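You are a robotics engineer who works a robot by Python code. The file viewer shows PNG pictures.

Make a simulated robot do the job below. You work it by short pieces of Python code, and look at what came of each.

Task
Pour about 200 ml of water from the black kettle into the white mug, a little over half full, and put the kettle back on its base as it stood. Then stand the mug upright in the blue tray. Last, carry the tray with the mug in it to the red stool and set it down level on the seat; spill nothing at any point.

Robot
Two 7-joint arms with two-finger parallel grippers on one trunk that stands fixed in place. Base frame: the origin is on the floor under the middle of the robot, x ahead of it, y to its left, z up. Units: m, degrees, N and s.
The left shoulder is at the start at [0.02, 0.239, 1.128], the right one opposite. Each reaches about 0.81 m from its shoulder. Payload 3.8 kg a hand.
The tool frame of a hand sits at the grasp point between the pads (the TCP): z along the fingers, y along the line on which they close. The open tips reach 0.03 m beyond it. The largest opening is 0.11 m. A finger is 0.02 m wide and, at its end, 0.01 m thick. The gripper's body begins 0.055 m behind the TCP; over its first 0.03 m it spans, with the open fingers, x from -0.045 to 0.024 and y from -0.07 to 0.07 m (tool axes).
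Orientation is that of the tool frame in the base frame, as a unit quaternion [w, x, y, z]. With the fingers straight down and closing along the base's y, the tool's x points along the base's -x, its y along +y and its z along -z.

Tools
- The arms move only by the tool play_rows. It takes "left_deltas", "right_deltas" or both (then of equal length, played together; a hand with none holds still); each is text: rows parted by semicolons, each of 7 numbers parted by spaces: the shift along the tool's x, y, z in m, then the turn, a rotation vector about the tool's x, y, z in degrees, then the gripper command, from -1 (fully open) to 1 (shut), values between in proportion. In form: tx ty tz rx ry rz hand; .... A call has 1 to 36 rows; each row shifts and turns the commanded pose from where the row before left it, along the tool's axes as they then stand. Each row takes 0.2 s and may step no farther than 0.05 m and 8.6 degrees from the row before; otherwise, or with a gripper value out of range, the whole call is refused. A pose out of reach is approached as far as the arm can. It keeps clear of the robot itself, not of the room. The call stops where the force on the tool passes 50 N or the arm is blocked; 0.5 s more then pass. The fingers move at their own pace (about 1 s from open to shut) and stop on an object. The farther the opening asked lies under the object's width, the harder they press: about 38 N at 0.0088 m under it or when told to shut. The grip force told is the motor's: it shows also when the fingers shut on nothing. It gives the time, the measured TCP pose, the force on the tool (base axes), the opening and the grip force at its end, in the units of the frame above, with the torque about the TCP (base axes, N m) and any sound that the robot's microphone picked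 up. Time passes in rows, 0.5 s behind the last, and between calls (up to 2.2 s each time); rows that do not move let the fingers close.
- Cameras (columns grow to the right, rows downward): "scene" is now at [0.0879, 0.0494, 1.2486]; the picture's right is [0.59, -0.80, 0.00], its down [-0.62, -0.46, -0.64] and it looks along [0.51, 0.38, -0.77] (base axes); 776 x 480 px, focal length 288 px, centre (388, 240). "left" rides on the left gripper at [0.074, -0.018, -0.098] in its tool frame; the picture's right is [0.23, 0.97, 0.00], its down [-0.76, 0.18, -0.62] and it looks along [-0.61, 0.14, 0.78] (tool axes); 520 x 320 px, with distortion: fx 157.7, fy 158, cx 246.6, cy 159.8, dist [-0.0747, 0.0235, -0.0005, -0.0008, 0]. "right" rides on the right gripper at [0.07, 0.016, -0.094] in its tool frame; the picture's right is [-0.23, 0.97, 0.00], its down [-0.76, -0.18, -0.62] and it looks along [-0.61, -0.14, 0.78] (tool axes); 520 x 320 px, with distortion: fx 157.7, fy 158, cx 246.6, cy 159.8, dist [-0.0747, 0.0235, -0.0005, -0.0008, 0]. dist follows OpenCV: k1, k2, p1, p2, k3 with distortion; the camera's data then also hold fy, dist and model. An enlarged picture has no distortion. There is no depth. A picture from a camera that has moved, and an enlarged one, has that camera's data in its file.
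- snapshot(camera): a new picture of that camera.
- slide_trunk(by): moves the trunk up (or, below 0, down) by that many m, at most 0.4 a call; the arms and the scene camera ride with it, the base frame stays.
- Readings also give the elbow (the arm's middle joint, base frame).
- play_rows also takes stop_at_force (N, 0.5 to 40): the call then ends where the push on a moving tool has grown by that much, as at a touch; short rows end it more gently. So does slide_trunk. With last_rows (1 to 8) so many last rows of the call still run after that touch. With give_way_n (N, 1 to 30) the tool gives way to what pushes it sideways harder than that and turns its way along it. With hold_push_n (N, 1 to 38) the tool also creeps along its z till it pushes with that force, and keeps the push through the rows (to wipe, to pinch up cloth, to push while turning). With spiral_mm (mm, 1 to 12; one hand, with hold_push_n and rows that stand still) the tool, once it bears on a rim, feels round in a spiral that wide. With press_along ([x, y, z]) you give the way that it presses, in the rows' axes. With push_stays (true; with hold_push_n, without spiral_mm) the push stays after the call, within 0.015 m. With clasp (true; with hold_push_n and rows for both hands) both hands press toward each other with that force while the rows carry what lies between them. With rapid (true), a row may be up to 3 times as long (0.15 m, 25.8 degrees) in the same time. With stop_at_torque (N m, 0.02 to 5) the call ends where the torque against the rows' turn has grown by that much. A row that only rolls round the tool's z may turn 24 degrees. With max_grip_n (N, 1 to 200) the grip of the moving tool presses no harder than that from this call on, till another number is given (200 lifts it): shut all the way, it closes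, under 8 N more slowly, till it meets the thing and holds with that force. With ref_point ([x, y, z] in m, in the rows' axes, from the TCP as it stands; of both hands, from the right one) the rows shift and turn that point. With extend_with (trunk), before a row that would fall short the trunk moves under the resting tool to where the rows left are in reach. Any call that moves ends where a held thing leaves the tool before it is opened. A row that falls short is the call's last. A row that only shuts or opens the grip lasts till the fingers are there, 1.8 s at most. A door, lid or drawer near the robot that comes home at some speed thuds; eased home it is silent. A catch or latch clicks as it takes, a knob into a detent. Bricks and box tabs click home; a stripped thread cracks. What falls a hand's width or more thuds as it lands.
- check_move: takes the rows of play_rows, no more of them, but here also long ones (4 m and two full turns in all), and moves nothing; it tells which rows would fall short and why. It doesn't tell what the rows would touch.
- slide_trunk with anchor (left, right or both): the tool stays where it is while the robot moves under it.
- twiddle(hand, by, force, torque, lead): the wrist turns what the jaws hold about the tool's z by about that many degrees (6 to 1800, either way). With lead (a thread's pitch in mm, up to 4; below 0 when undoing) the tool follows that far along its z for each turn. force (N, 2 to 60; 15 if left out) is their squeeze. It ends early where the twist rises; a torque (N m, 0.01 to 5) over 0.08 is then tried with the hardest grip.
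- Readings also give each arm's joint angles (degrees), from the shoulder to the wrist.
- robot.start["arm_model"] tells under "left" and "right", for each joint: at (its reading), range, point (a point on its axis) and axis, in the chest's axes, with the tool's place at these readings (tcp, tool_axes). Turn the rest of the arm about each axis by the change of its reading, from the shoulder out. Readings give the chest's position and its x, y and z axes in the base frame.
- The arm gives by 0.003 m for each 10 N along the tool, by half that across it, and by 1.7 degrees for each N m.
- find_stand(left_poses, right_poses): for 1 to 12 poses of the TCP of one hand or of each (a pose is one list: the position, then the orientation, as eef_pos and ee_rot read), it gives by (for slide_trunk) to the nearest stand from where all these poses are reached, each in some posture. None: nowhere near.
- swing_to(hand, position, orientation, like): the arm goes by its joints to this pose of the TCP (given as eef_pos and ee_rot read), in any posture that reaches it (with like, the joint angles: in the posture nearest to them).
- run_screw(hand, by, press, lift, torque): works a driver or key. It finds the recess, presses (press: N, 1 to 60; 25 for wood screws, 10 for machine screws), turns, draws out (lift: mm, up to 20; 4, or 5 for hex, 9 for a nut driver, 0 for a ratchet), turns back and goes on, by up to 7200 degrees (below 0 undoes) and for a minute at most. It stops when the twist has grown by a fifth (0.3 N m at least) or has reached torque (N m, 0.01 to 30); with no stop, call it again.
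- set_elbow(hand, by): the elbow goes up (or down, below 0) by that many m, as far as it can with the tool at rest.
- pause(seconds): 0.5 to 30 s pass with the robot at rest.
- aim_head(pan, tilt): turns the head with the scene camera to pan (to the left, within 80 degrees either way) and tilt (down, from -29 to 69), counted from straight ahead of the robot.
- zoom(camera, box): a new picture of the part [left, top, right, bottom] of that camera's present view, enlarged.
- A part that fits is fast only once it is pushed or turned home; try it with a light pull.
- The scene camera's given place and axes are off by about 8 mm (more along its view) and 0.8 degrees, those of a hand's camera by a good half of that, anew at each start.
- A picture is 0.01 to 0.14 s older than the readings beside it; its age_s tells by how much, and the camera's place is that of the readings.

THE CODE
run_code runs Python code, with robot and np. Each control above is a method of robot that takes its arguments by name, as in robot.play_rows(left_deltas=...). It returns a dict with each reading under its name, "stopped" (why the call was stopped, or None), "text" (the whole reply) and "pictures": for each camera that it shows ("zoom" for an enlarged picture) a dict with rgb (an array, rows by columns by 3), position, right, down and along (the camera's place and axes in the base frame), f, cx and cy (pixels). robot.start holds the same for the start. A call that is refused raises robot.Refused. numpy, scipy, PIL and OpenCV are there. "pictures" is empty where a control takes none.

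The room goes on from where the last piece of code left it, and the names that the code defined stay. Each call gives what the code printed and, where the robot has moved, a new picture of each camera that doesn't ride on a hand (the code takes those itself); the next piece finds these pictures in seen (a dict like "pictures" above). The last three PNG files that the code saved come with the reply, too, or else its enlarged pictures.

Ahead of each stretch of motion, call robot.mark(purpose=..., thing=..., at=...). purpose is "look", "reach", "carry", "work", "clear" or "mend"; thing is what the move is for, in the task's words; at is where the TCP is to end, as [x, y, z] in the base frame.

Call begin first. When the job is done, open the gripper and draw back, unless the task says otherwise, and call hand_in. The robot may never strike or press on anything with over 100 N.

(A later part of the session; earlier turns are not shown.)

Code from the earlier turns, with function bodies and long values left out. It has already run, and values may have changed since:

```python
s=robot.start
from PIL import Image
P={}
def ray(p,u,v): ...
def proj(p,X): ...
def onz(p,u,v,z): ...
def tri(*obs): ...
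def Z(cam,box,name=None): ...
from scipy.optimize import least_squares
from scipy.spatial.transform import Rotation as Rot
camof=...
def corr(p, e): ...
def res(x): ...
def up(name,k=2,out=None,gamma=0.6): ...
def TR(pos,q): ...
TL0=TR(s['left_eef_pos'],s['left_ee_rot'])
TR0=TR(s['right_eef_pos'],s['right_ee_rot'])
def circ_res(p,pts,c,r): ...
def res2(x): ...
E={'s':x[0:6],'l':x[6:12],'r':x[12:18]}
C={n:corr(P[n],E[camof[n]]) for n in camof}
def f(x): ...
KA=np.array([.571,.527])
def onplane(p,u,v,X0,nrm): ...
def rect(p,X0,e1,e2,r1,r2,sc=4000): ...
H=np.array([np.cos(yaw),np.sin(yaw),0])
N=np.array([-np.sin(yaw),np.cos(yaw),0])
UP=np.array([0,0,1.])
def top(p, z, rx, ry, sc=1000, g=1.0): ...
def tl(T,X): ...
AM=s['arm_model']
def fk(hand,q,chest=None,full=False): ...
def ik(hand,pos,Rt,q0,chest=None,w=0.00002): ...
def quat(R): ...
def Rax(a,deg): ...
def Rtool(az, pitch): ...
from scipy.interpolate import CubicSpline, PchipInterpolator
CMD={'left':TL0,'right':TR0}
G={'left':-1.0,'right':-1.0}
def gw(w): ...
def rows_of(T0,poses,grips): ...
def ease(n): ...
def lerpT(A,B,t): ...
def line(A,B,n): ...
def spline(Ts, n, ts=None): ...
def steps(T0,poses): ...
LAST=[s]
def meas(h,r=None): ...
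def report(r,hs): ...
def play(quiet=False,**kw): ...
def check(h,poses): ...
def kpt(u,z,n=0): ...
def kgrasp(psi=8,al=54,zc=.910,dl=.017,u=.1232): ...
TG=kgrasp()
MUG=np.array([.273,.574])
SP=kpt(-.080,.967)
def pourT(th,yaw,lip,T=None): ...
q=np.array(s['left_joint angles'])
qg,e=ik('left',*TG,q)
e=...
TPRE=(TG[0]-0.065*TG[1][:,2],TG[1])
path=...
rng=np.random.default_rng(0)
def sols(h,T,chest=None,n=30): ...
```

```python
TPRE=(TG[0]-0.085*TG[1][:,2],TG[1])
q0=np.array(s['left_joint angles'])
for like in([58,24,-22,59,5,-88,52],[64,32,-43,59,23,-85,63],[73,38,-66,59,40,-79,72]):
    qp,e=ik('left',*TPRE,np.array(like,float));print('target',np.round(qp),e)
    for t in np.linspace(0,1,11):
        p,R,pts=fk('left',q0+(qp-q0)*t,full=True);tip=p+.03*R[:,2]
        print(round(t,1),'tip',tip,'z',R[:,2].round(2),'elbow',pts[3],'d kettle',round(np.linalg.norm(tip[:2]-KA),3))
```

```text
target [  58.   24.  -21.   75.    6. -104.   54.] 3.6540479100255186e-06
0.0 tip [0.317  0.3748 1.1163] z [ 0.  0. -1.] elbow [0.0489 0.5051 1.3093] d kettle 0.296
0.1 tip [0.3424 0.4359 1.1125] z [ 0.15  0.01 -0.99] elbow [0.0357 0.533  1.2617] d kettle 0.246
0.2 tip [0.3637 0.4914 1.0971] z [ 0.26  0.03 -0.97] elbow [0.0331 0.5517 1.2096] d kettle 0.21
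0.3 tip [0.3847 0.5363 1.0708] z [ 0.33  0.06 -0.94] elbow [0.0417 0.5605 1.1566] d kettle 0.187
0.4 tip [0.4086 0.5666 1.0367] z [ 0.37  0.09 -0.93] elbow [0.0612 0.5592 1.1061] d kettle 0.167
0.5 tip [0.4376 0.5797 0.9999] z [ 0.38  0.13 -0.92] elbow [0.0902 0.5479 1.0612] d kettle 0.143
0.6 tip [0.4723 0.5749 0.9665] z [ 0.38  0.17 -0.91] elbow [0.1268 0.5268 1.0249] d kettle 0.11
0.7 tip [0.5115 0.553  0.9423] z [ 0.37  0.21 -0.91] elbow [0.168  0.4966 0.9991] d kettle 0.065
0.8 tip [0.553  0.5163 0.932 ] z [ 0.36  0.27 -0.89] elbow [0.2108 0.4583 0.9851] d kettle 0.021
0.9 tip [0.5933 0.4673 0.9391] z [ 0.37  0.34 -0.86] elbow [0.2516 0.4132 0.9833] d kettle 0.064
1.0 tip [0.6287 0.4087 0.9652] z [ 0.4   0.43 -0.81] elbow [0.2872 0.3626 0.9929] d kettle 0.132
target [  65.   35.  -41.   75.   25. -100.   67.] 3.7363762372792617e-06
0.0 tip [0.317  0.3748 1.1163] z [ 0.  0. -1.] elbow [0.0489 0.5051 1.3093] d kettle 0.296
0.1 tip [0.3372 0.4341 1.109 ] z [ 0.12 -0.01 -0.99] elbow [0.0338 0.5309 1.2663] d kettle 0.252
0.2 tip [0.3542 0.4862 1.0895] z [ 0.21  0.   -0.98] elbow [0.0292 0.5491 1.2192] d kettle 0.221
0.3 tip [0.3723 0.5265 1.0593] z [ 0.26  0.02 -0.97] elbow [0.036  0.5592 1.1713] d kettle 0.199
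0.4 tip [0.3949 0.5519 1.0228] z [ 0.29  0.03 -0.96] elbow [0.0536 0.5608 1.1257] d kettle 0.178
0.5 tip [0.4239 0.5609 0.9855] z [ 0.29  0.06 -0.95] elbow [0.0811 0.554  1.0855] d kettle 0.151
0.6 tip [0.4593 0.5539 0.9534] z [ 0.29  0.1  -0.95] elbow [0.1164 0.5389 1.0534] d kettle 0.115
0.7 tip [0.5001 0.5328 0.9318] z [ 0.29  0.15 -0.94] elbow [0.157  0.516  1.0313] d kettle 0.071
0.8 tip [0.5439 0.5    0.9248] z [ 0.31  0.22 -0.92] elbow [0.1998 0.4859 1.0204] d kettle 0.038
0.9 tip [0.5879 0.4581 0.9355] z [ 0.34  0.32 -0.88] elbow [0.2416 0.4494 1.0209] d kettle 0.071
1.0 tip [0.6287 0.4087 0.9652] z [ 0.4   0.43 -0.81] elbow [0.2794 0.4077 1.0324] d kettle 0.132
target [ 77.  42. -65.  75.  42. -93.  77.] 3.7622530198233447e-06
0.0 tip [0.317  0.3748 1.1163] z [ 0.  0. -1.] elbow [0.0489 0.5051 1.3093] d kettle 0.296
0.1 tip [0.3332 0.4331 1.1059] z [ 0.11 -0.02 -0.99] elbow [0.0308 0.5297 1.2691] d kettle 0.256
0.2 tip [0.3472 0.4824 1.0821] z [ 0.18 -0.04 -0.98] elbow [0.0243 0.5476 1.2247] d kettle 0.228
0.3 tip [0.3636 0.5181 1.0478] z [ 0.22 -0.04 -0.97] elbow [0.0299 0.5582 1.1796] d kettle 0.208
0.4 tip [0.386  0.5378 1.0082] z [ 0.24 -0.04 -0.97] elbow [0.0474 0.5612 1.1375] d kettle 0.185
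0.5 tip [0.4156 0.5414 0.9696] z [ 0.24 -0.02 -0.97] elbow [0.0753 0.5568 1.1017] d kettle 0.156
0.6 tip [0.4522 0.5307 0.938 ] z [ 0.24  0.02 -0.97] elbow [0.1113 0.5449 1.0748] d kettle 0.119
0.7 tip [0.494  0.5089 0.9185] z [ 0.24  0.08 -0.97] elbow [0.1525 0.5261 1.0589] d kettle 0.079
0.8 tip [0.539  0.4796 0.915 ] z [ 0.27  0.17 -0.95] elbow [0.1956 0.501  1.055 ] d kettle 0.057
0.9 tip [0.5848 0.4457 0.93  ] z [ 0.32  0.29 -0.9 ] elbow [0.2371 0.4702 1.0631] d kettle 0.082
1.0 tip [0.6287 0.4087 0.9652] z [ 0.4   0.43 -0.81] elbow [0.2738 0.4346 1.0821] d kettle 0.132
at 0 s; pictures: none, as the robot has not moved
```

```python
def handpts(p,R):
    L=[[0,y,z] for y in(-.07,.07) for z in(.03,-.055)]+[[x,y,-.07] for x in(-.045,.03) for y in(-.06,.06)]+[[.09,-.018,-.098]]
    return p+np.array(L)@R.T
def kdist(X):
    r=np.linalg.norm(X[:,:2]-KA,axis=1)-.09;dz=X[:,2]-1.0
    return np.where((r>0)&(dz>0),np.hypot(r,dz),np.maximum(r,dz)).min()
best=[]
for pos in[(.50,.33,1.10),(.53,.33,1.09),(.56,.34,1.08),(.47,.33,1.11),(.55,.33,1.12),(.58,.36,1.08)]:
  for az,pi in[(25,55),(35,45),(45,50),(20,70)]:
    for like in([50,35,-25,90,15,-100,50],[65,45,-45,90,30,-100,60],[80,55,-65,90,50,-95,70]):
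        T=(np.array(pos),Rtool(az,pi));qp,e=ik('left',*T,np.array(like,float))
        if e>1e-3: continue
        Ts=[fk('left',q0+(qp-q0)*t) for t in np.linspace(0,1,21)]
        L=sum(np.linalg.norm(a[0]-b[0]) for a,b in zip(Ts,Ts[1:]))+np.linalg.norm(T[0]-TPRE[0])
        A=sum(np.degrees(Rot.from_matrix(a[1].T@b[1]).magnitude()) for a,b in zip(Ts,Ts[1:]+[TPRE]))
        best.append((round(L,3),round(A),round(min(kdist(handpts(*t)) for t in Ts),3),pos,az,pi,np.round(qp),round(min(t[0][2] for t in Ts),3)))
best.sort(key=lambda b:b[0])
print(np.linalg.norm(TL0[0]-TPRE[0]))
for b in best[:45]: print(b)
```

```text
0.3394834941687286
(np.float64(0.547), 81, np.float64(0.091), (0.47, 0.33, 1.11), 20, 70, array([  87.,   54.,  -56.,  105.,   76., -113.,   62.]), np.float64(1.06))
(np.float64(0.547), 81, np.float64(0.091), (0.47, 0.33, 1.11), 20, 70, array([  87.,   54.,  -56.,  105.,   76., -113.,   62.]), np.float64(1.06))
(np.float64(0.547), 81, np.float64(0.092), (0.47, 0.33, 1.11), 20, 70, array([  88.,   55.,  -58.,  105.,   77., -112.,   62.]), np.float64(1.06))
(np.float64(0.549), 80, np.float64(0.092), (0.47, 0.33, 1.11), 25, 55, array([  87.,   58.,  -60.,  116.,   64., -108.,   71.]), np.float64(1.054))
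(np.float64(0.55), 78, np.float64(0.09), (0.47, 0.33, 1.11), 25, 55, array([  79.,   55.,  -49.,  116.,   60., -113.,   68.]), np.float64(1.055))
(np.float64(0.55), 78, np.float64(0.09), (0.47, 0.33, 1.11), 25, 55, array([  79.,   55.,  -49.,  116.,   60., -113.,   68.]), np.float64(1.055))
(np.float64(0.556), 82, np.float64(0.065), (0.5, 0.33, 1.1), 25, 55, array([  86.,   55.,  -61.,  110.,   61., -105.,   68.]), np.float64(1.044))
(np.float64(0.556), 83, np.float64(0.065), (0.5, 0.33, 1.1), 20, 70, array([  87.,   52.,  -59.,   98.,   73., -110.,   59.]), np.float64(1.048))
(np.float64(0.558), 81, np.float64(0.064), (0.5, 0.33, 1.1), 20, 70, array([  83.,   50.,  -53.,   98.,   70., -113.,   57.]), np.float64(1.049))
(np.float64(0.558), 81, np.float64(0.064), (0.5, 0.33, 1.1), 20, 70, array([  83.,   50.,  -53.,   98.,   70., -113.,   57.]), np.float64(1.049))
(np.float64(0.559), 77, np.float64(0.062), (0.5, 0.33, 1.1), 25, 55, array([  74.,   50.,  -45.,  110.,   53., -113.,   63.]), np.float64(1.045))
(np.float64(0.559), 77, np.float64(0.062), (0.5, 0.33, 1.1), 25, 55, array([  74.,   50.,  -45.,  110.,   53., -113.,   63.]), np.float64(1.045))
(np.float64(0.567), 83, np.float64(0.039), (0.53, 0.33, 1.09), 25, 55, array([  85.,   52.,  -63.,  104.,   58., -102.,   65.]), np.float64(1.032))
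(np.float64(0.568), 86, np.float64(0.039), (0.53, 0.33, 1.09), 20, 70, array([  87.,   48.,  -60.,   91.,   70., -107.,   55.]), np.float64(1.036))
(np.float64(0.571), 85, np.float64(0.01), (0.56, 0.34, 1.08), 25, 55, array([ 85.,  50., -64.,  96.,  56., -98.,  61.]), np.float64(1.022))
(np.float64(0.571), 86, np.float64(-0.003), (0.58, 0.36, 1.08), 25, 55, array([ 85.,  49., -64.,  90.,  56., -95.,  57.]), np.float64(1.021))
(np.float64(0.573), 77, np.float64(0.033), (0.53, 0.33, 1.09), 25, 55, array([  70.,   44.,  -40.,  104.,   46., -113.,   56.]), np.float64(1.035))
(np.float64(0.573), 77, np.float64(0.033), (0.53, 0.33, 1.09), 25, 55, array([  70.,   44.,  -40.,  104.,   46., -113.,   56.]), np.float64(1.035))
(np.float64(0.573), 82, np.float64(0.035), (0.53, 0.33, 1.09), 20, 70, array([  80.,   45.,  -49.,   91.,   64., -113.,   52.]), np.float64(1.038))
(np.float64(0.573), 82, np.float64(0.035), (0.53, 0.33, 1.09), 20, 70, array([  80.,   45.,  -49.,   91.,   64., -113.,   52.]), np.float64(1.038))
(np.float64(0.575), 85, np.float64(0.096), (0.47, 0.33, 1.11), 35, 45, array([  86.,   56.,  -62.,  120.,   52., -113.,   81.]), np.float64(1.042))
(np.float64(0.575), 85, np.float64(0.096), (0.47, 0.33, 1.11), 35, 45, array([  86.,   56.,  -62.,  120.,   52., -113.,   81.]), np.float64(1.042))
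(np.float64(0.575), 85, np.float64(0.096), (0.47, 0.33, 1.11), 35, 45, array([  86.,   56.,  -62.,  120.,   52., -113.,   81.]), np.float64(1.042))
(np.float64(0.576), 80, np.float64(-0.003), (0.58, 0.36, 1.08), 25, 55, array([  72.,   42.,  -41.,   90.,   42., -105.,   48.]), np.float64(1.027))
(np.float64(0.577), 78, np.float64(0.007), (0.56, 0.34, 1.08), 25, 55, array([  71.,   42.,  -41.,   96.,   43., -108.,   52.]), np.float64(1.026))
(np.float64(0.577), 89, np.float64(0.011), (0.56, 0.34, 1.08), 20, 70, array([  87.,   46.,  -61.,   83.,   67., -104.,   50.]), np.float64(1.024))
(np.float64(0.581), 86, np.float64(0.069), (0.5, 0.33, 1.1), 35, 45, array([  85.,   54.,  -64.,  115.,   49., -109.,   79.]), np.float64(1.031))
(np.float64(0.582), 84, np.float64(0.067), (0.5, 0.33, 1.1), 35, 45, array([  79.,   51.,  -56.,  115.,   45., -113.,   76.]), np.float64(1.032))
(np.float64(0.582), 84, np.float64(0.067), (0.5, 0.33, 1.1), 35, 45, array([  79.,   51.,  -56.,  115.,   45., -113.,   76.]), np.float64(1.032))
(np.float64(0.583), 75, np.float64(0.003), (0.56, 0.34, 1.08), 25, 55, array([  65.,   37.,  -31.,   96.,   35., -113.,   46.]), np.float64(1.027))
(np.float64(0.583), 91, np.float64(-0.006), (0.58, 0.36, 1.08), 20, 70, array([  88.,   44.,  -61.,   76.,   66., -102.,   44.]), np.float64(1.021))
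(np.float64(0.586), 82, np.float64(0.11), (0.47, 0.33, 1.11), 45, 50, array([ 100.,   54.,  -78.,  115.,   62., -113.,   93.]), np.float64(1.034))
(np.float64(0.586), 82, np.float64(0.11), (0.47, 0.33, 1.11), 45, 50, array([ 100.,   54.,  -78.,  115.,   62., -113.,   93.]), np.float64(1.034))
(np.float64(0.586), 82, np.float64(0.11), (0.47, 0.33, 1.11), 45, 50, array([ 100.,   54.,  -78.,  115.,   62., -113.,   93.]), np.float64(1.034))
(np.float64(0.587), 82, np.float64(0.002), (0.56, 0.34, 1.08), 20, 70, array([  77.,   40.,  -43.,   83.,   55., -113.,   45.]), np.float64(1.028))
(np.float64(0.587), 82, np.float64(0.002), (0.56, 0.34, 1.08), 20, 70, array([  77.,   40.,  -43.,   83.,   55., -113.,   45.]), np.float64(1.028))
(np.float64(0.587), 75, np.float64(0.001), (0.58, 0.36, 1.08), 25, 55, array([  64.,   32.,  -24.,   90.,   27., -112.,   37.]), np.float64(1.03))
(np.float64(0.59), 89, np.float64(-0.002), (0.58, 0.36, 1.08), 35, 45, array([ 85.,  49., -67.,  96.,  44., -97.,  70.]), np.float64(1.009))
(np.float64(0.591), 87, np.float64(0.043), (0.53, 0.33, 1.09), 35, 45, array([  85.,   51.,  -66.,  108.,   46., -106.,   77.]), np.float64(1.02))
(np.float64(0.593), 82, np.float64(0.082), (0.5, 0.33, 1.1), 45, 50, array([  93.,   51.,  -72.,  108.,   56., -113.,   89.]), np.float64(1.024))
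(np.float64(0.593), 82, np.float64(0.082), (0.5, 0.33, 1.1), 45, 50, array([  93.,   51.,  -72.,  108.,   56., -113.,   89.]), np.float64(1.024))
(np.float64(0.593), 82, np.float64(0.082), (0.5, 0.33, 1.1), 45, 50, array([  93.,   51.,  -72.,  108.,   56., -113.,   89.]), np.float64(1.024))
(np.float64(0.593), 89, np.float64(0.015), (0.56, 0.34, 1.08), 35, 45, array([  84.,   49.,  -67.,  101.,   44., -101.,   74.]), np.float64(1.01))
(np.float64(0.593), 83, np.float64(-0.002), (0.58, 0.36, 1.08), 35, 45, array([  70.,   42.,  -45.,   96.,   31., -105.,   59.]), np.float64(1.016))
(np.float64(0.594), 83, np.float64(0.037), (0.53, 0.33, 1.09), 35, 45, array([  72.,   45.,  -48.,  108.,   36., -113.,   68.]), np.float64(1.023))
at 0 s; pictures: none, as the robot has not moved
```

```python
for nm,mid in [('straight',None),('pitch first',(np.array([.42,.36,1.09]),Rtool(10,35))),('pitch up',(np.array([.42,.36,1.15]),Rtool(20,30))),('right',(np.array([.45,.30,1.08]),Rtool(0,55))),('left yaw',(np.array([.42,.38,1.09]),Rtool(55,45))),('neg',(np.array([.45,.36,1.09]),Rtool(-15,45))),('low',(np.array([.42,.33,.98]),Rtool(25,40))),('down',(np.array([.42,.33,.98]),Rtool(25,90)))]:
    Ts=[TL0]+([mid] if mid else [])+[TPRE]
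    pp=spline(Ts,24)+[TG]
    print(nm,check('left',pp))
print(fk('left',q0,full=True)[2])
# self-motion at the start pose
qq=q0.copy()
for zt in np.arange(1.28,1.0,-.03):
    rg=np.array(AM['left']['range'])
    def f(q):
        p,R,pts=fk('left',q,full=True)
        return np.r_[p-TL0[0],0.2*Rot.from_matrix(R@TL0[1].T).as_rotvec(),0.05*(pts[3][2]-zt)]
    r=least_squares(f,qq,bounds=(rg[:,0]+1,rg[:,1]-1));qq=r.x;print(round(zt,2),np.round(qq),fk('left',qq,full=True)[2][3])
```

```text
straight left hand would fall short: row 25 (row 25: joint 1, 2 at its end (1 is at the shoulder); short by 0.043 m and 0.0 degrees; another posture of the arm reaches the last pose; with extend_with the robot looks for a place from which the rows are in reach)
pitch first left hand would fall short: row 25 (row 25: joint 1, 2 at its end (1 is at the shoulder); short by 0.043 m and 0.0 degrees; another posture of the arm reaches the last pose; with extend_with the robot looks for a place from which the rows are in reach)
pitch up left hand would fall short: row 25 (row 25: joint 1, 2 at its end (1 is at the shoulder); short by 0.044 m and 0.0 degrees; another posture of the arm reaches the last pose; with extend_with the robot looks for a place from which the rows are in reach)
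right left hand would fall short: row 25 (row 25: joint 1, 2 at its end (1 is at the shoulder); short by 0.043 m and 0.0 degrees; another posture of the arm reaches the last pose; with extend_with the robot looks for a place from which the rows are in reach)
left yaw left hand would fall short: row 25 (row 25: joint 1, 2 at its end (1 is at the shoulder); short by 0.042 m and 0.0 degrees; another posture of the arm reaches the last pose; with extend_with the robot looks for a place from which the rows are in reach)
neg left hand would fall short: row 25 (row 25: joint 1, 2 at its end (1 is at the shoulder); short by 0.043 m and 0.0 degrees; another posture of the arm reaches the last pose; with extend_with the robot looks for a place from which the rows are in reach)
low left hand would fall short: row 8, 9, 10, 11, 25 (row 8: joint 4 at its end (1 is at the shoulder); short by 0.004 m and 1.0 degrees; another posture of the arm reaches the last pose; with extend_with the robot looks for a place from which the rows are in reach)
down left hand would fall short: row 25 (row 25: joint 1, 2 at its end (1 is at the shoulder); short by 0.043 m and 0.0 degrees; another posture of the arm reaches the last pose; with extend_with the robot looks for a place from which the rows are in reach)
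[[0.02   0.1698 1.1274]
 [0.02   0.2388 1.1274]
 [0.0203 0.3203 1.1795]
 [0.0489 0.5051 1.3093]
 [0.1424 0.4774 1.33  ]
 [0.3166 0.3747 1.3363]
 [0.3167 0.3747 1.2813]]
1.28 [ -6. 116.  30. 114. 123. -98.  35.] [0.0621 0.5212 1.28  ]
1.25 [ -16.  111.   44.  114.  120. -104.   38.] [0.078  0.5328 1.25  ]
1.22 [ -33.  107.   65.  114.  117. -111.   42.] [0.0961 0.5396 1.22  ]
1.19 [ -45.  106.   79.  114.  115. -114.   44.] [0.106  0.5411 1.205 ]
1.16 [ -45.  106.   79.  114.  115. -114.   44.] [0.106  0.5412 1.2048]
1.13 [ -45.  106.   79.  114.  115. -114.   44.] [0.1059 0.5412 1.2046]
1.1 [ -45.  106.   79.  114.  115. -114.   44.] [0.1059 0.5413 1.2044]
1.07 [ -45.  106.   79.  114.  115. -114.   44.] [0.1059 0.5413 1.2042]
1.04 [ -46.  106.   79.  114.  115. -114.   44.] [0.1059 0.5414 1.2041]
1.01 [ -46.  106.   79.  114.  115. -114.   44.] [0.1059 0.5414 1.2039]
at 0 s; pictures: scene
```

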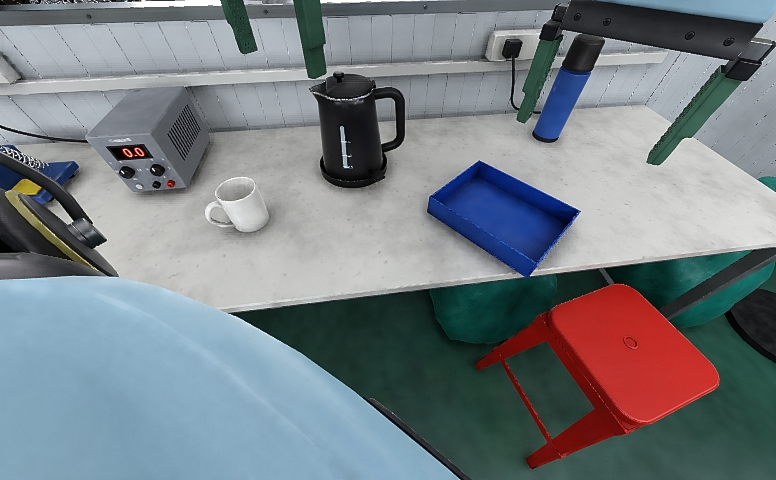

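```python
TM=(np.array([.50,.335,1.095]),Rtool(25,53))
qm,e=ik('left',*TM,np.array([76,50,-48,110,53,-108,63.]));print(qm,e,min(kdist(handpts(*fk('left',q0+(qm-q0)*t))) for t in np.linspace(0,1,31)))
robot.mark(purpose='reach',thing='black kettle',at=[float(v) for v in TG[0]])
r=robot.swing_to(hand='left',position=[float(v) for v in TM[0]],orientation=quat(TM[1]),like=[float(v) for v in qm]);LAST[0]=r
CMD['left']=TM;report(r,['left']);print(r['text'])
def snap(c,name,k=2,save=True):
    p=robot.snapshot(camera=c)['pictures'][c];P[name]=p;camof[name]=c[0];C[name]=corr(p,E[c[0]])
    if save: up(name,k,gamma=.75)
    return p
snap('left','l1')
path=[TPRE,TG,(TG[0]+[0,0,.05],TG[1])]+[pourT(th,y,np.r_[MUG+b*H[:2],z]) for th,y,b,z in[(10,5,.15,1.01),(30,10,.04,.96),(55,10,.01,.9),(70,10,.008,.88),(85,10,.008,.88)]]
print(check('left',path+path[::-1][1:]))
```

```text
[  75.0654   52.6222  -47.9531  111.6466   53.314  -109.6446   63.8933] 4.391207793344683e-07 0.05974726329050514
t 3.5 stopped None
left pos [0.4983 0.3344 1.0948] dev mm [-1.7 -0.6 -0.2] dev deg [-0.12  0.07  0.06] F [-0.8, 0.4, -0.1] T [0.01, -0.02, 0.01] w 0.1099 g 0.0 q [86.8, 57.5, -64.4, 111.9, 60.0, -101.7, 69.3] elb [0.219, 0.4964, 1.133]
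clock: 3.5
left_eef_pos: [0.4983, 0.3344, 1.0948]
left_ee_rot: [0.309, -0.206, 0.926, 0.068]
left_wrist_force: [-0.8, 0.4, -0.1]
left_ft_torque: [0.01, -0.02, 0.01]
left_width: 0.1099
left_grip_force: 0.0
left_joint angles: [86.8, 57.5, -64.4, 111.9, 60.0, -101.7, 69.3]
left_elbow: [0.219, 0.4964, 1.133]
right_eef_pos: [0.4181, 0.0543, 1.121]
right_ee_rot: [0.0, 0.0, 1.0, 0.0]
right_wrist_force: [-0.5, 0.1, -0.1]
right_ft_torque: [0.02, -0.01, 0.0]
right_width: 0.1101
right_grip_force: 0.1
right_joint angles: [102.3, 0.7, -73.0, 75.8, -81.7, 109.4, -101.6]
right_elbow: [0.333, -0.2118, 1.2094]
trunk travel left (down, up): [-0.225, 0.345]
chest position: [-0.0015, -0.0004, 1.1306]
chest axes: [[1.0, 0.0, 0.0002], [0.0, 1.0, 0.0], [-0.0002, 0.0, 1.0]]
head pan, tilt: [36.4, 50.6]
every row is in reach
at 4 s; pictures: scene, l1_up.png
```

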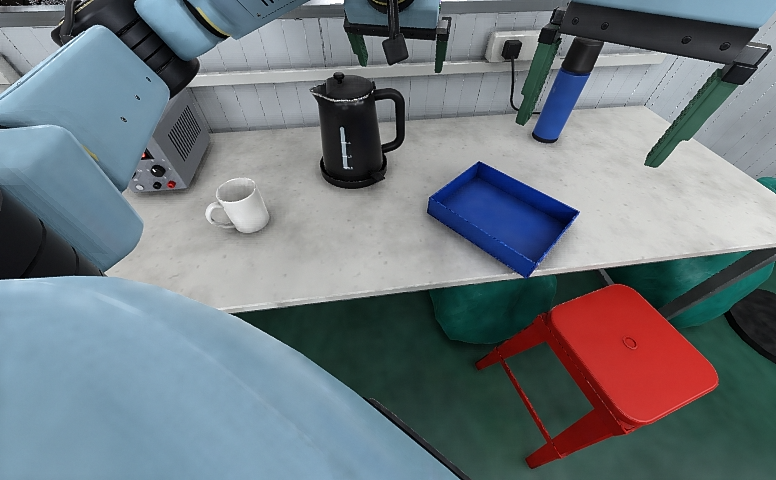

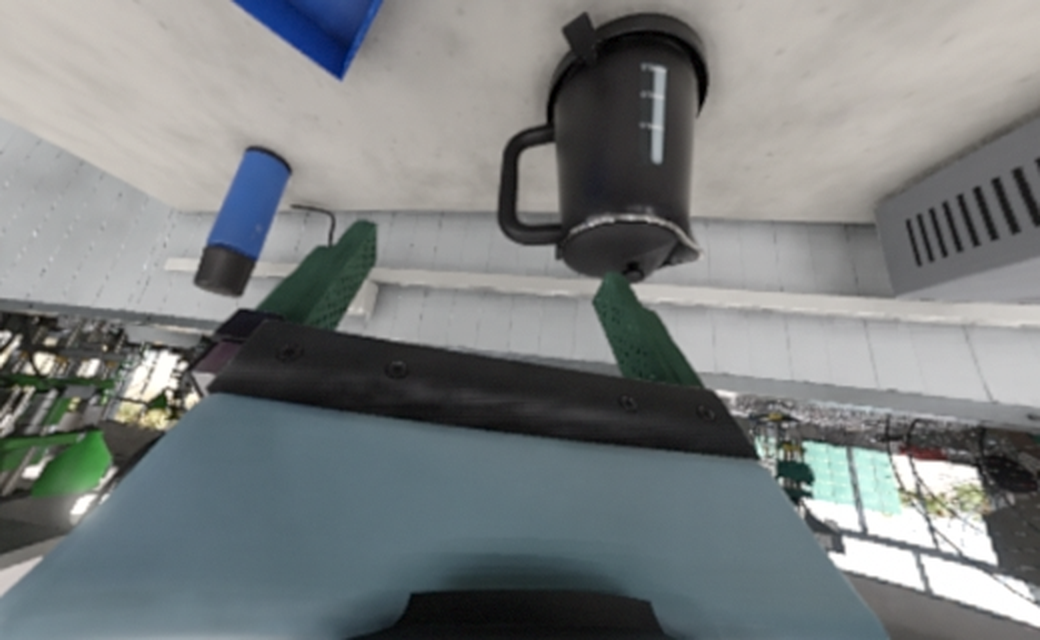

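```python
def ZZ(cam,box,name):
    p=Z(cam,box,name);camof[name]=cam[0];C[name]=corr(p,E[cam[0]]);return p
ZZ('left',[235,0,365,145],'lk1')
a=rect(C['zk'],np.r_[KA,0],H,UP,(.04,.15),(.78,1.0));b=rect(C['lk1'],np.r_[KA,0],H,UP,(.04,.15),(.78,1.0))
Image.fromarray(np.hstack([a,b])).save('h.png')
print(tri((C['zt'],307,65),(C['l1'],343/2,79/2)))
```

```text
(array([0.7425, 0.2433, 0.8022]), [0.0019, 0.0019])
at 4 s; pictures: h.png
```

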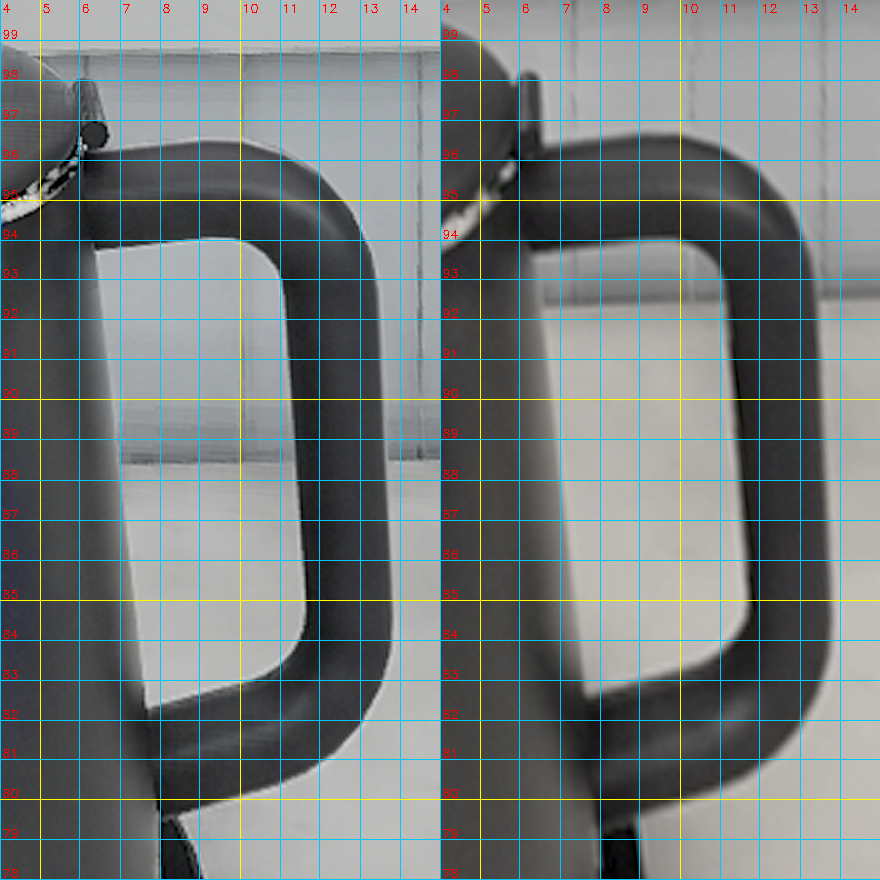

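```python
TPRE=(TG[0]-0.060*TG[1][:,2]+0.012*TG[1][:,0],TG[1])
mid=(TG[0]-0.125*TG[1][:,2]+0.02*TG[1][:,0],lerpT(TM,TG,.7)[1])
pp=spline([CMD['left'],mid,TPRE],11);print(steps(CMD['left'],pp))
r=play(left=(pp,gw(.056)))
snap('left','l2');ZZ('left',[150,0,400,200],'lk2')
b=rect(C['lk2'],np.r_[KA,0],H,UP,(.04,.15),(.78,1.0))
Image.fromarray(np.hstack([a,b])).save('h.png')
```

```text
(np.float64(0.025721250067415), np.float64(3.640171449457897))
t 6.2 stopped None
left pos [0.6212 0.3997 0.9638] dev mm [0.3 1.  1.5] dev deg [-0.15  0.2  -0.36] F [0.7, -0.8, -0.4] T [-0.01, 0.03, -0.02] w 0.056 g 0.0 q [77.9, 42.7, -71.3, 73.7, 44.4, -87.7, 79.5] elb [0.269, 0.4354, 1.0843]
at 6 s; pictures: scene, l2_up.png, h.png
```

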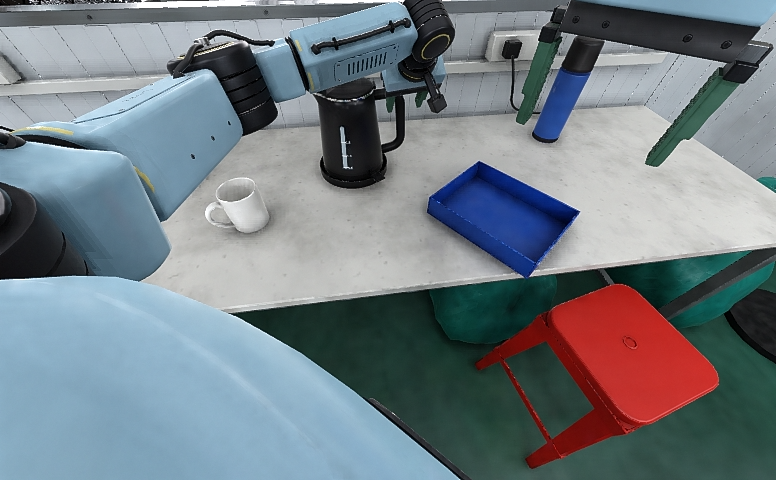

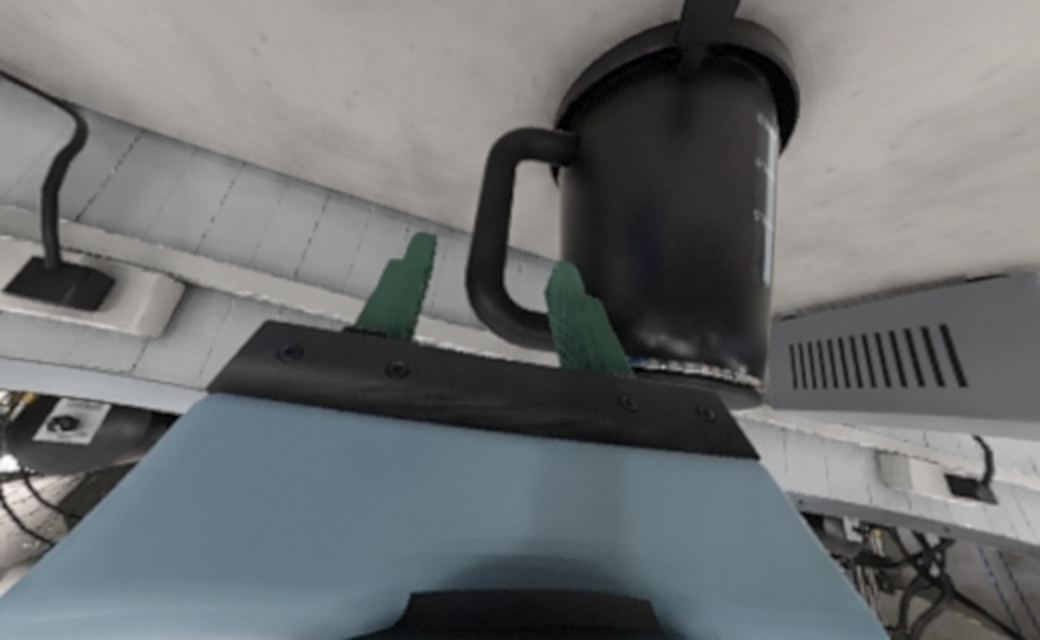

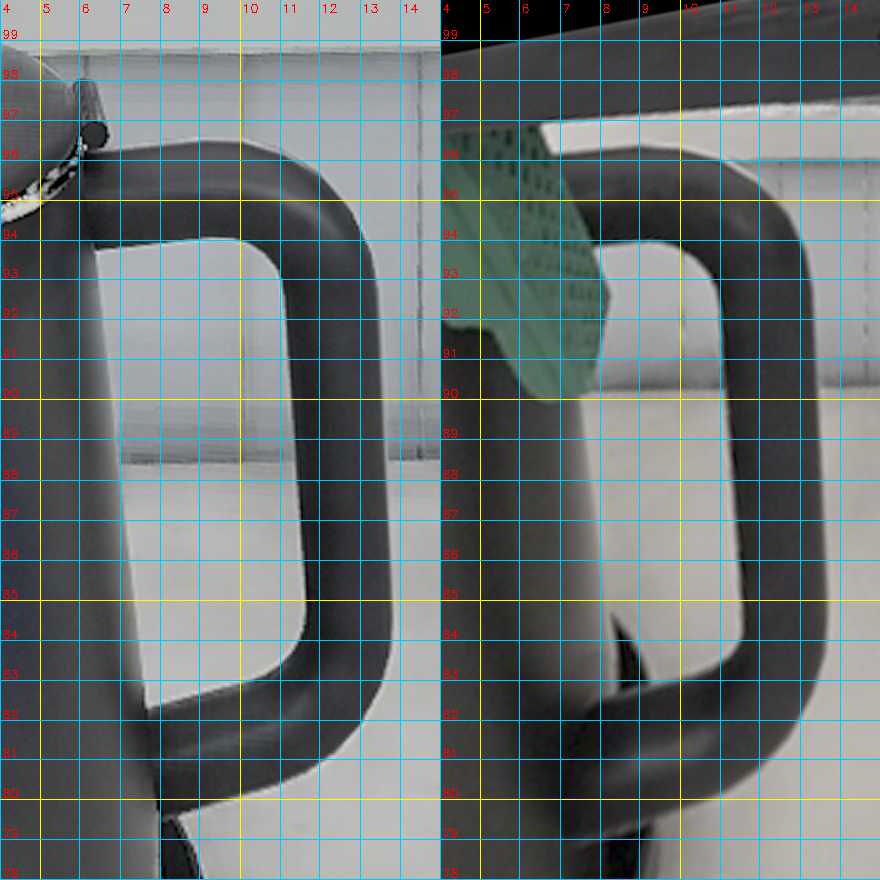

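```python
TG=kgrasp(u=.1224,zc=.909,dl=.018)
mid=(TG[0]-0.022*TG[1][:,2]+0.007*TG[1][:,0],TG[1])
pp=spline([CMD['left'],mid,TG],7)
r=play(left=(pp,gw(.056)),stop_at_force=5)
if r['stopped'] is None:
    r=play(left=([TG],1.0));print(r['text'][-200:])
snap('left','l3');ZZ('left',[150,0,400,200],'lk3')
b=rect(C['lk3'],np.r_[KA,0],H,UP,(.04,.15),(.78,1.0))
Image.fromarray(np.hstack([a,b])).save('h.png')
```

```text
t 9.4 stopped None
left pos [0.65   0.4311 0.9204] dev mm [-0.5 -2.   1.7] dev deg [-0.15  0.2  -0.36] F [-0.6, -0.9, -0.1] T [0.01, 0.01, 0.0] w 0.056 g 0.0 q [75.3, 38.7, -71.3, 59.1, 42.9, -77.5, 73.6] elb [0.2841, 0.4198, 1.0697]
t 10.3 stopped None
left pos [0.6498 0.4311 0.9202] dev mm [-0.7 -2.   1.5] dev deg [-0.33 -0.75  0.34] F [2.1, -2.2, 0.2] T [-0.16, -0.4, 0.03] w 0.0233 g 38.4 q [75.0, 39.0, -71.1, 59.8, 42.4, -77.2, 75.0] elb [0.2826, 0.419, 1.0692]
0.0, -150.0]
trunk travel left (down, up): [-0.225, 0.345]
chest position: [0.0004, -0.0008, 1.1309]
chest axes: [[1.0, 0.0, 0.0], [0.0, 1.0, 0.0001], [0.0, -0.0001, 1.0]]
head pan, tilt: [36.4, 50.6]
at 10 s; pictures: scene, l3_up.png, h.png
```

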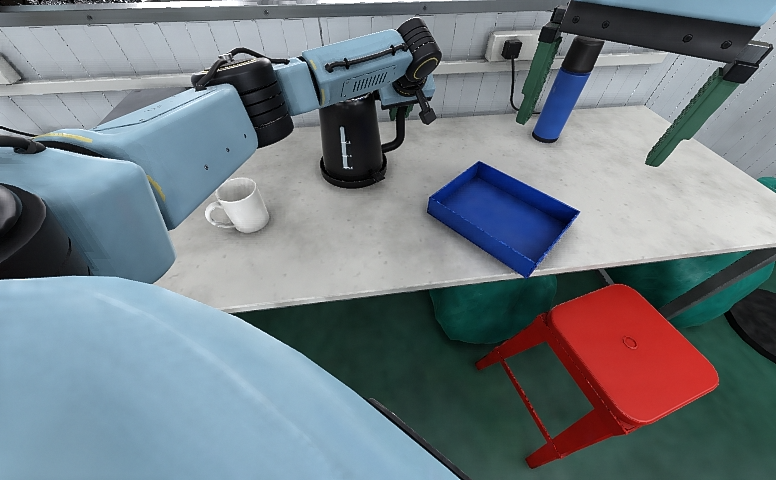

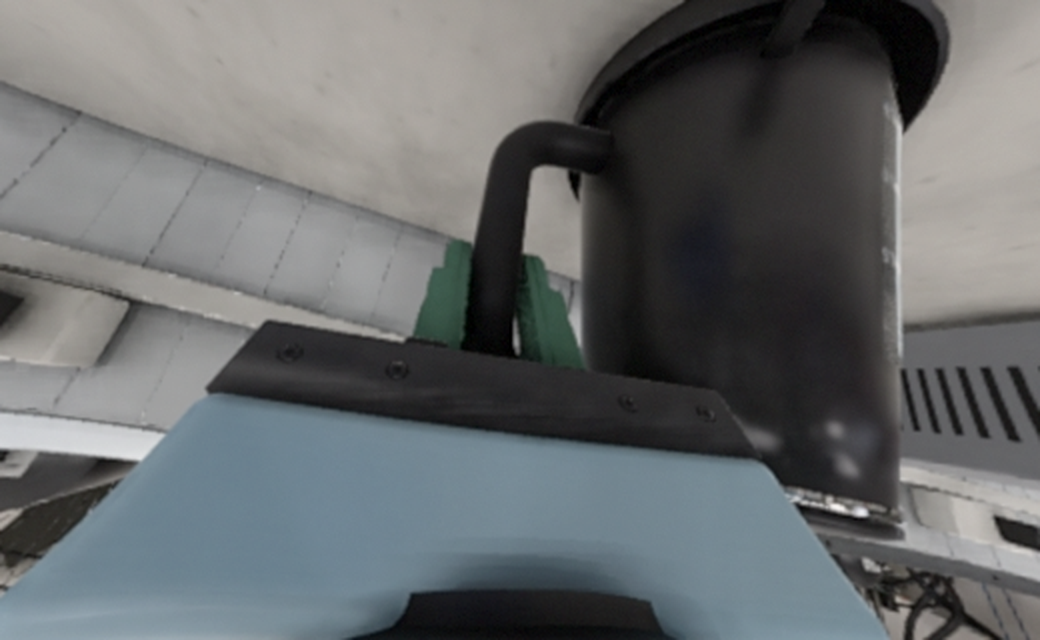

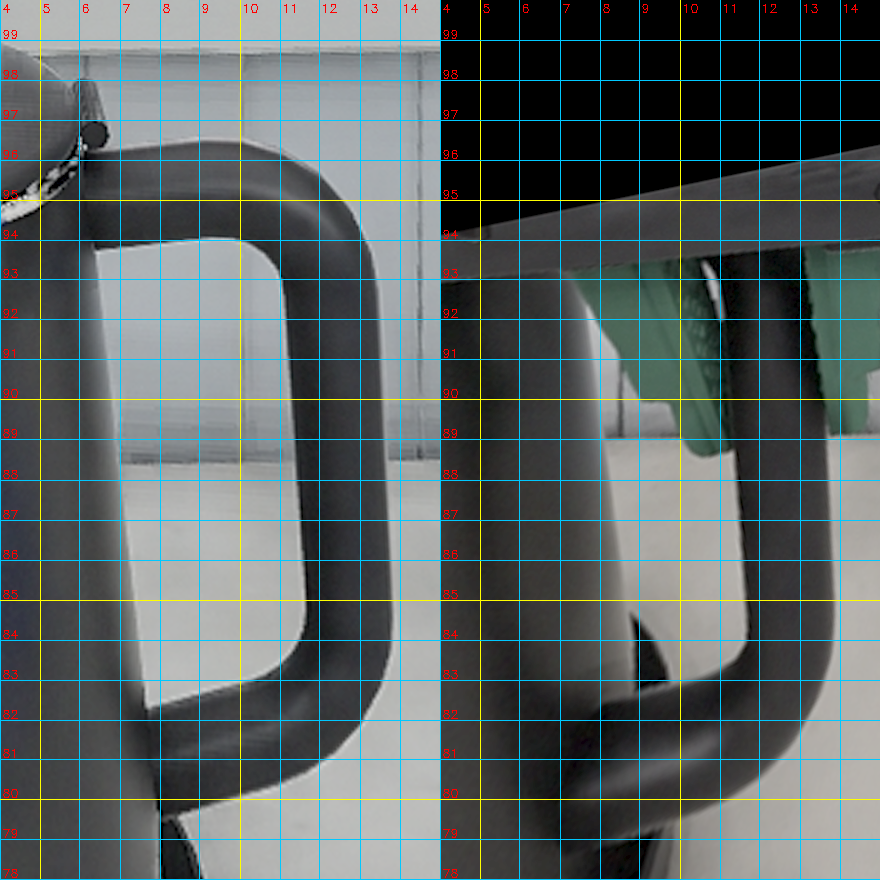

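```python
GC=kpt(.1224,.909)
def about(T,c,R,d=(0,0,0)): return (c+R@(T[0]-c)+np.array(d,float),R@T[1])
TGm=meas('left')
ZZ('scene',[300,95,420,200],'zk3')
robot.mark(purpose='carry',thing='black kettle',at=[0.36,0.50,1.05])
T1=about(TG,GC,Rax(N,3.0),(0,0,.016))
r=play(left=(line(TG,T1,6)+[T1]*4,1.0));print(r['text'])
snap('left','l4');ZZ('scene',[300,95,420,200],'zk4');up('zk3',1);up('zk4',1)
```

```text
t 13.2 stopped None
left pos [0.6509 0.4329 0.9331] dev mm [ 0.1  0.2 -1.6] dev deg [-0.21  0.09  0.03] F [1.3, -0.8, -13.6] T [-1.0, -1.06, -0.01] w 0.0233 g 38.4 q [77.3, 37.4, -71.6, 57.9, 42.1, -81.0, 71.8] elb [0.2891, 0.41, 1.0824]
clock: 13.2
left_eef_pos: [0.6509, 0.4329, 0.9331]
left_ee_rot: [0.278, -0.415, 0.857, 0.13]
left_wrist_force: [1.3, -0.8, -13.6]
left_mean force: [-0.46, 0.13, -13.9]
left_ft_torque: [-1.0, -1.06, -0.01]
left_width: 0.0233
left_grip_force: 38.4
left_joint angles: [77.3, 37.4, -71.6, 57.9, 42.1, -81.0, 71.8]
left_elbow: [0.2891, 0.41, 1.0824]
right_eef_pos: [0.4193, 0.0547, 1.1195]
right_ee_rot: [-0.001, 0.0, 1.0, 0.0]
right_wrist_force: [-1.0, 1.0, -0.4]
right_mean force: [0.2, -0.15, -0.12]
right_ft_torque: [-0.01, 0.01, 0.04]
right_width: 0.1101
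right_grip_force: 0.1
right_joint angles: [102.4, 0.7, -72.9, 75.7, -81.7, 109.5, -101.7]
right_elbow: [0.333, -0.2118, 1.2094]
left joints allow a turn about the tool's z of: [250.0, -150.0]
trunk travel left (down, up): [-0.225, 0.345]
chest position: [0.0004, 0.0008, 1.1301]
chest axes: [[1.0, 0.0, -0.0008], [0.0, 1.0, -0.001], [0.0008, 0.001, 1.0]]
head pan, tilt: [36.4, 50.6]
at 13 s; pictures: scene, l4_up.png, zk3_up.png, zk4_up.png
```

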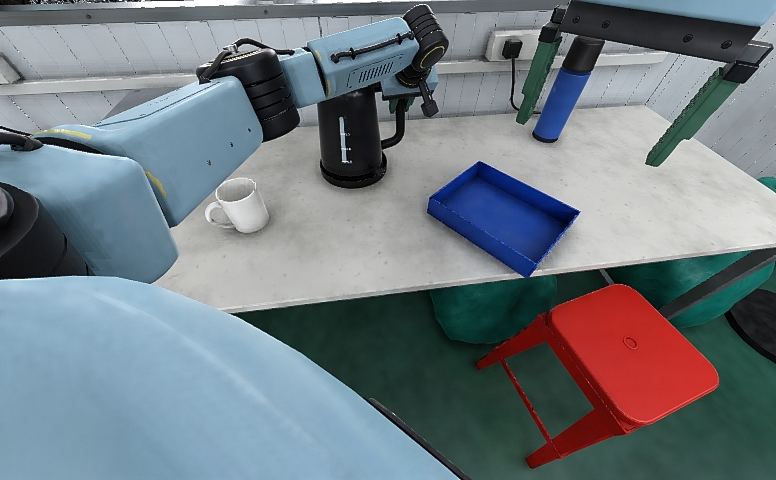

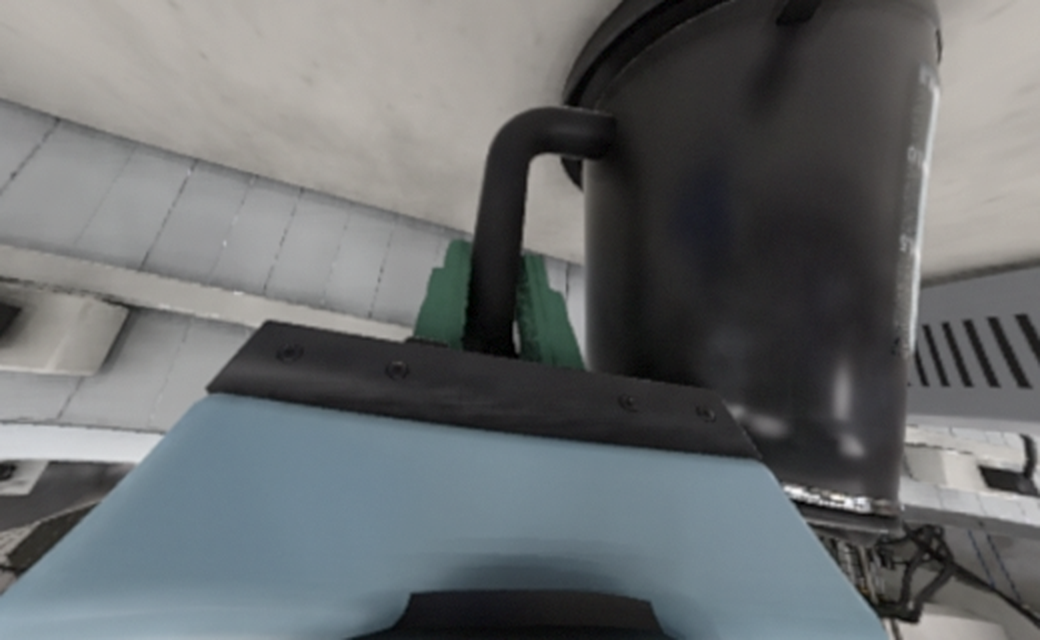

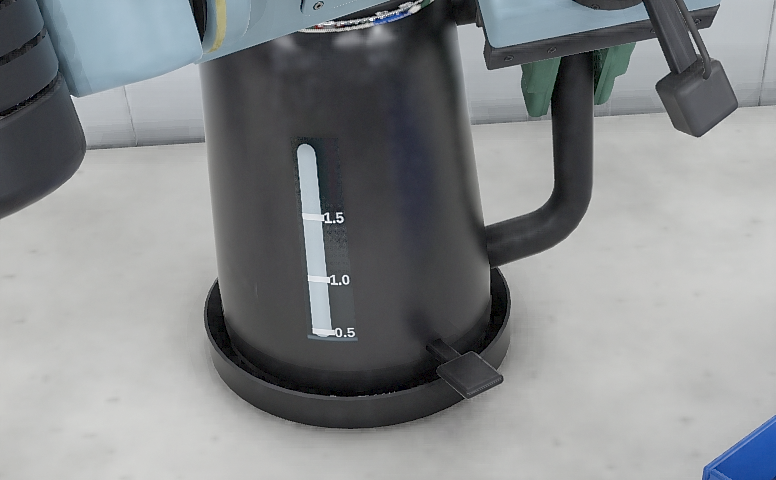

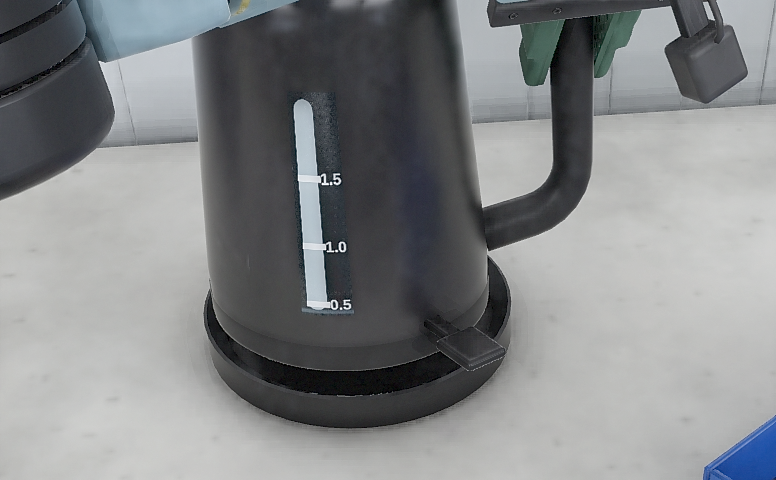

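```python
ZZ('left',[150,0,400,200],'lk4');up('lk3',2);up('lk4',2)
ZZ('left',[360,0,520,290],'lg4');up('lg4',2)
```

```text
at 13 s; pictures: lk3_up.png, lk4_up.png, lg4_up.png
```

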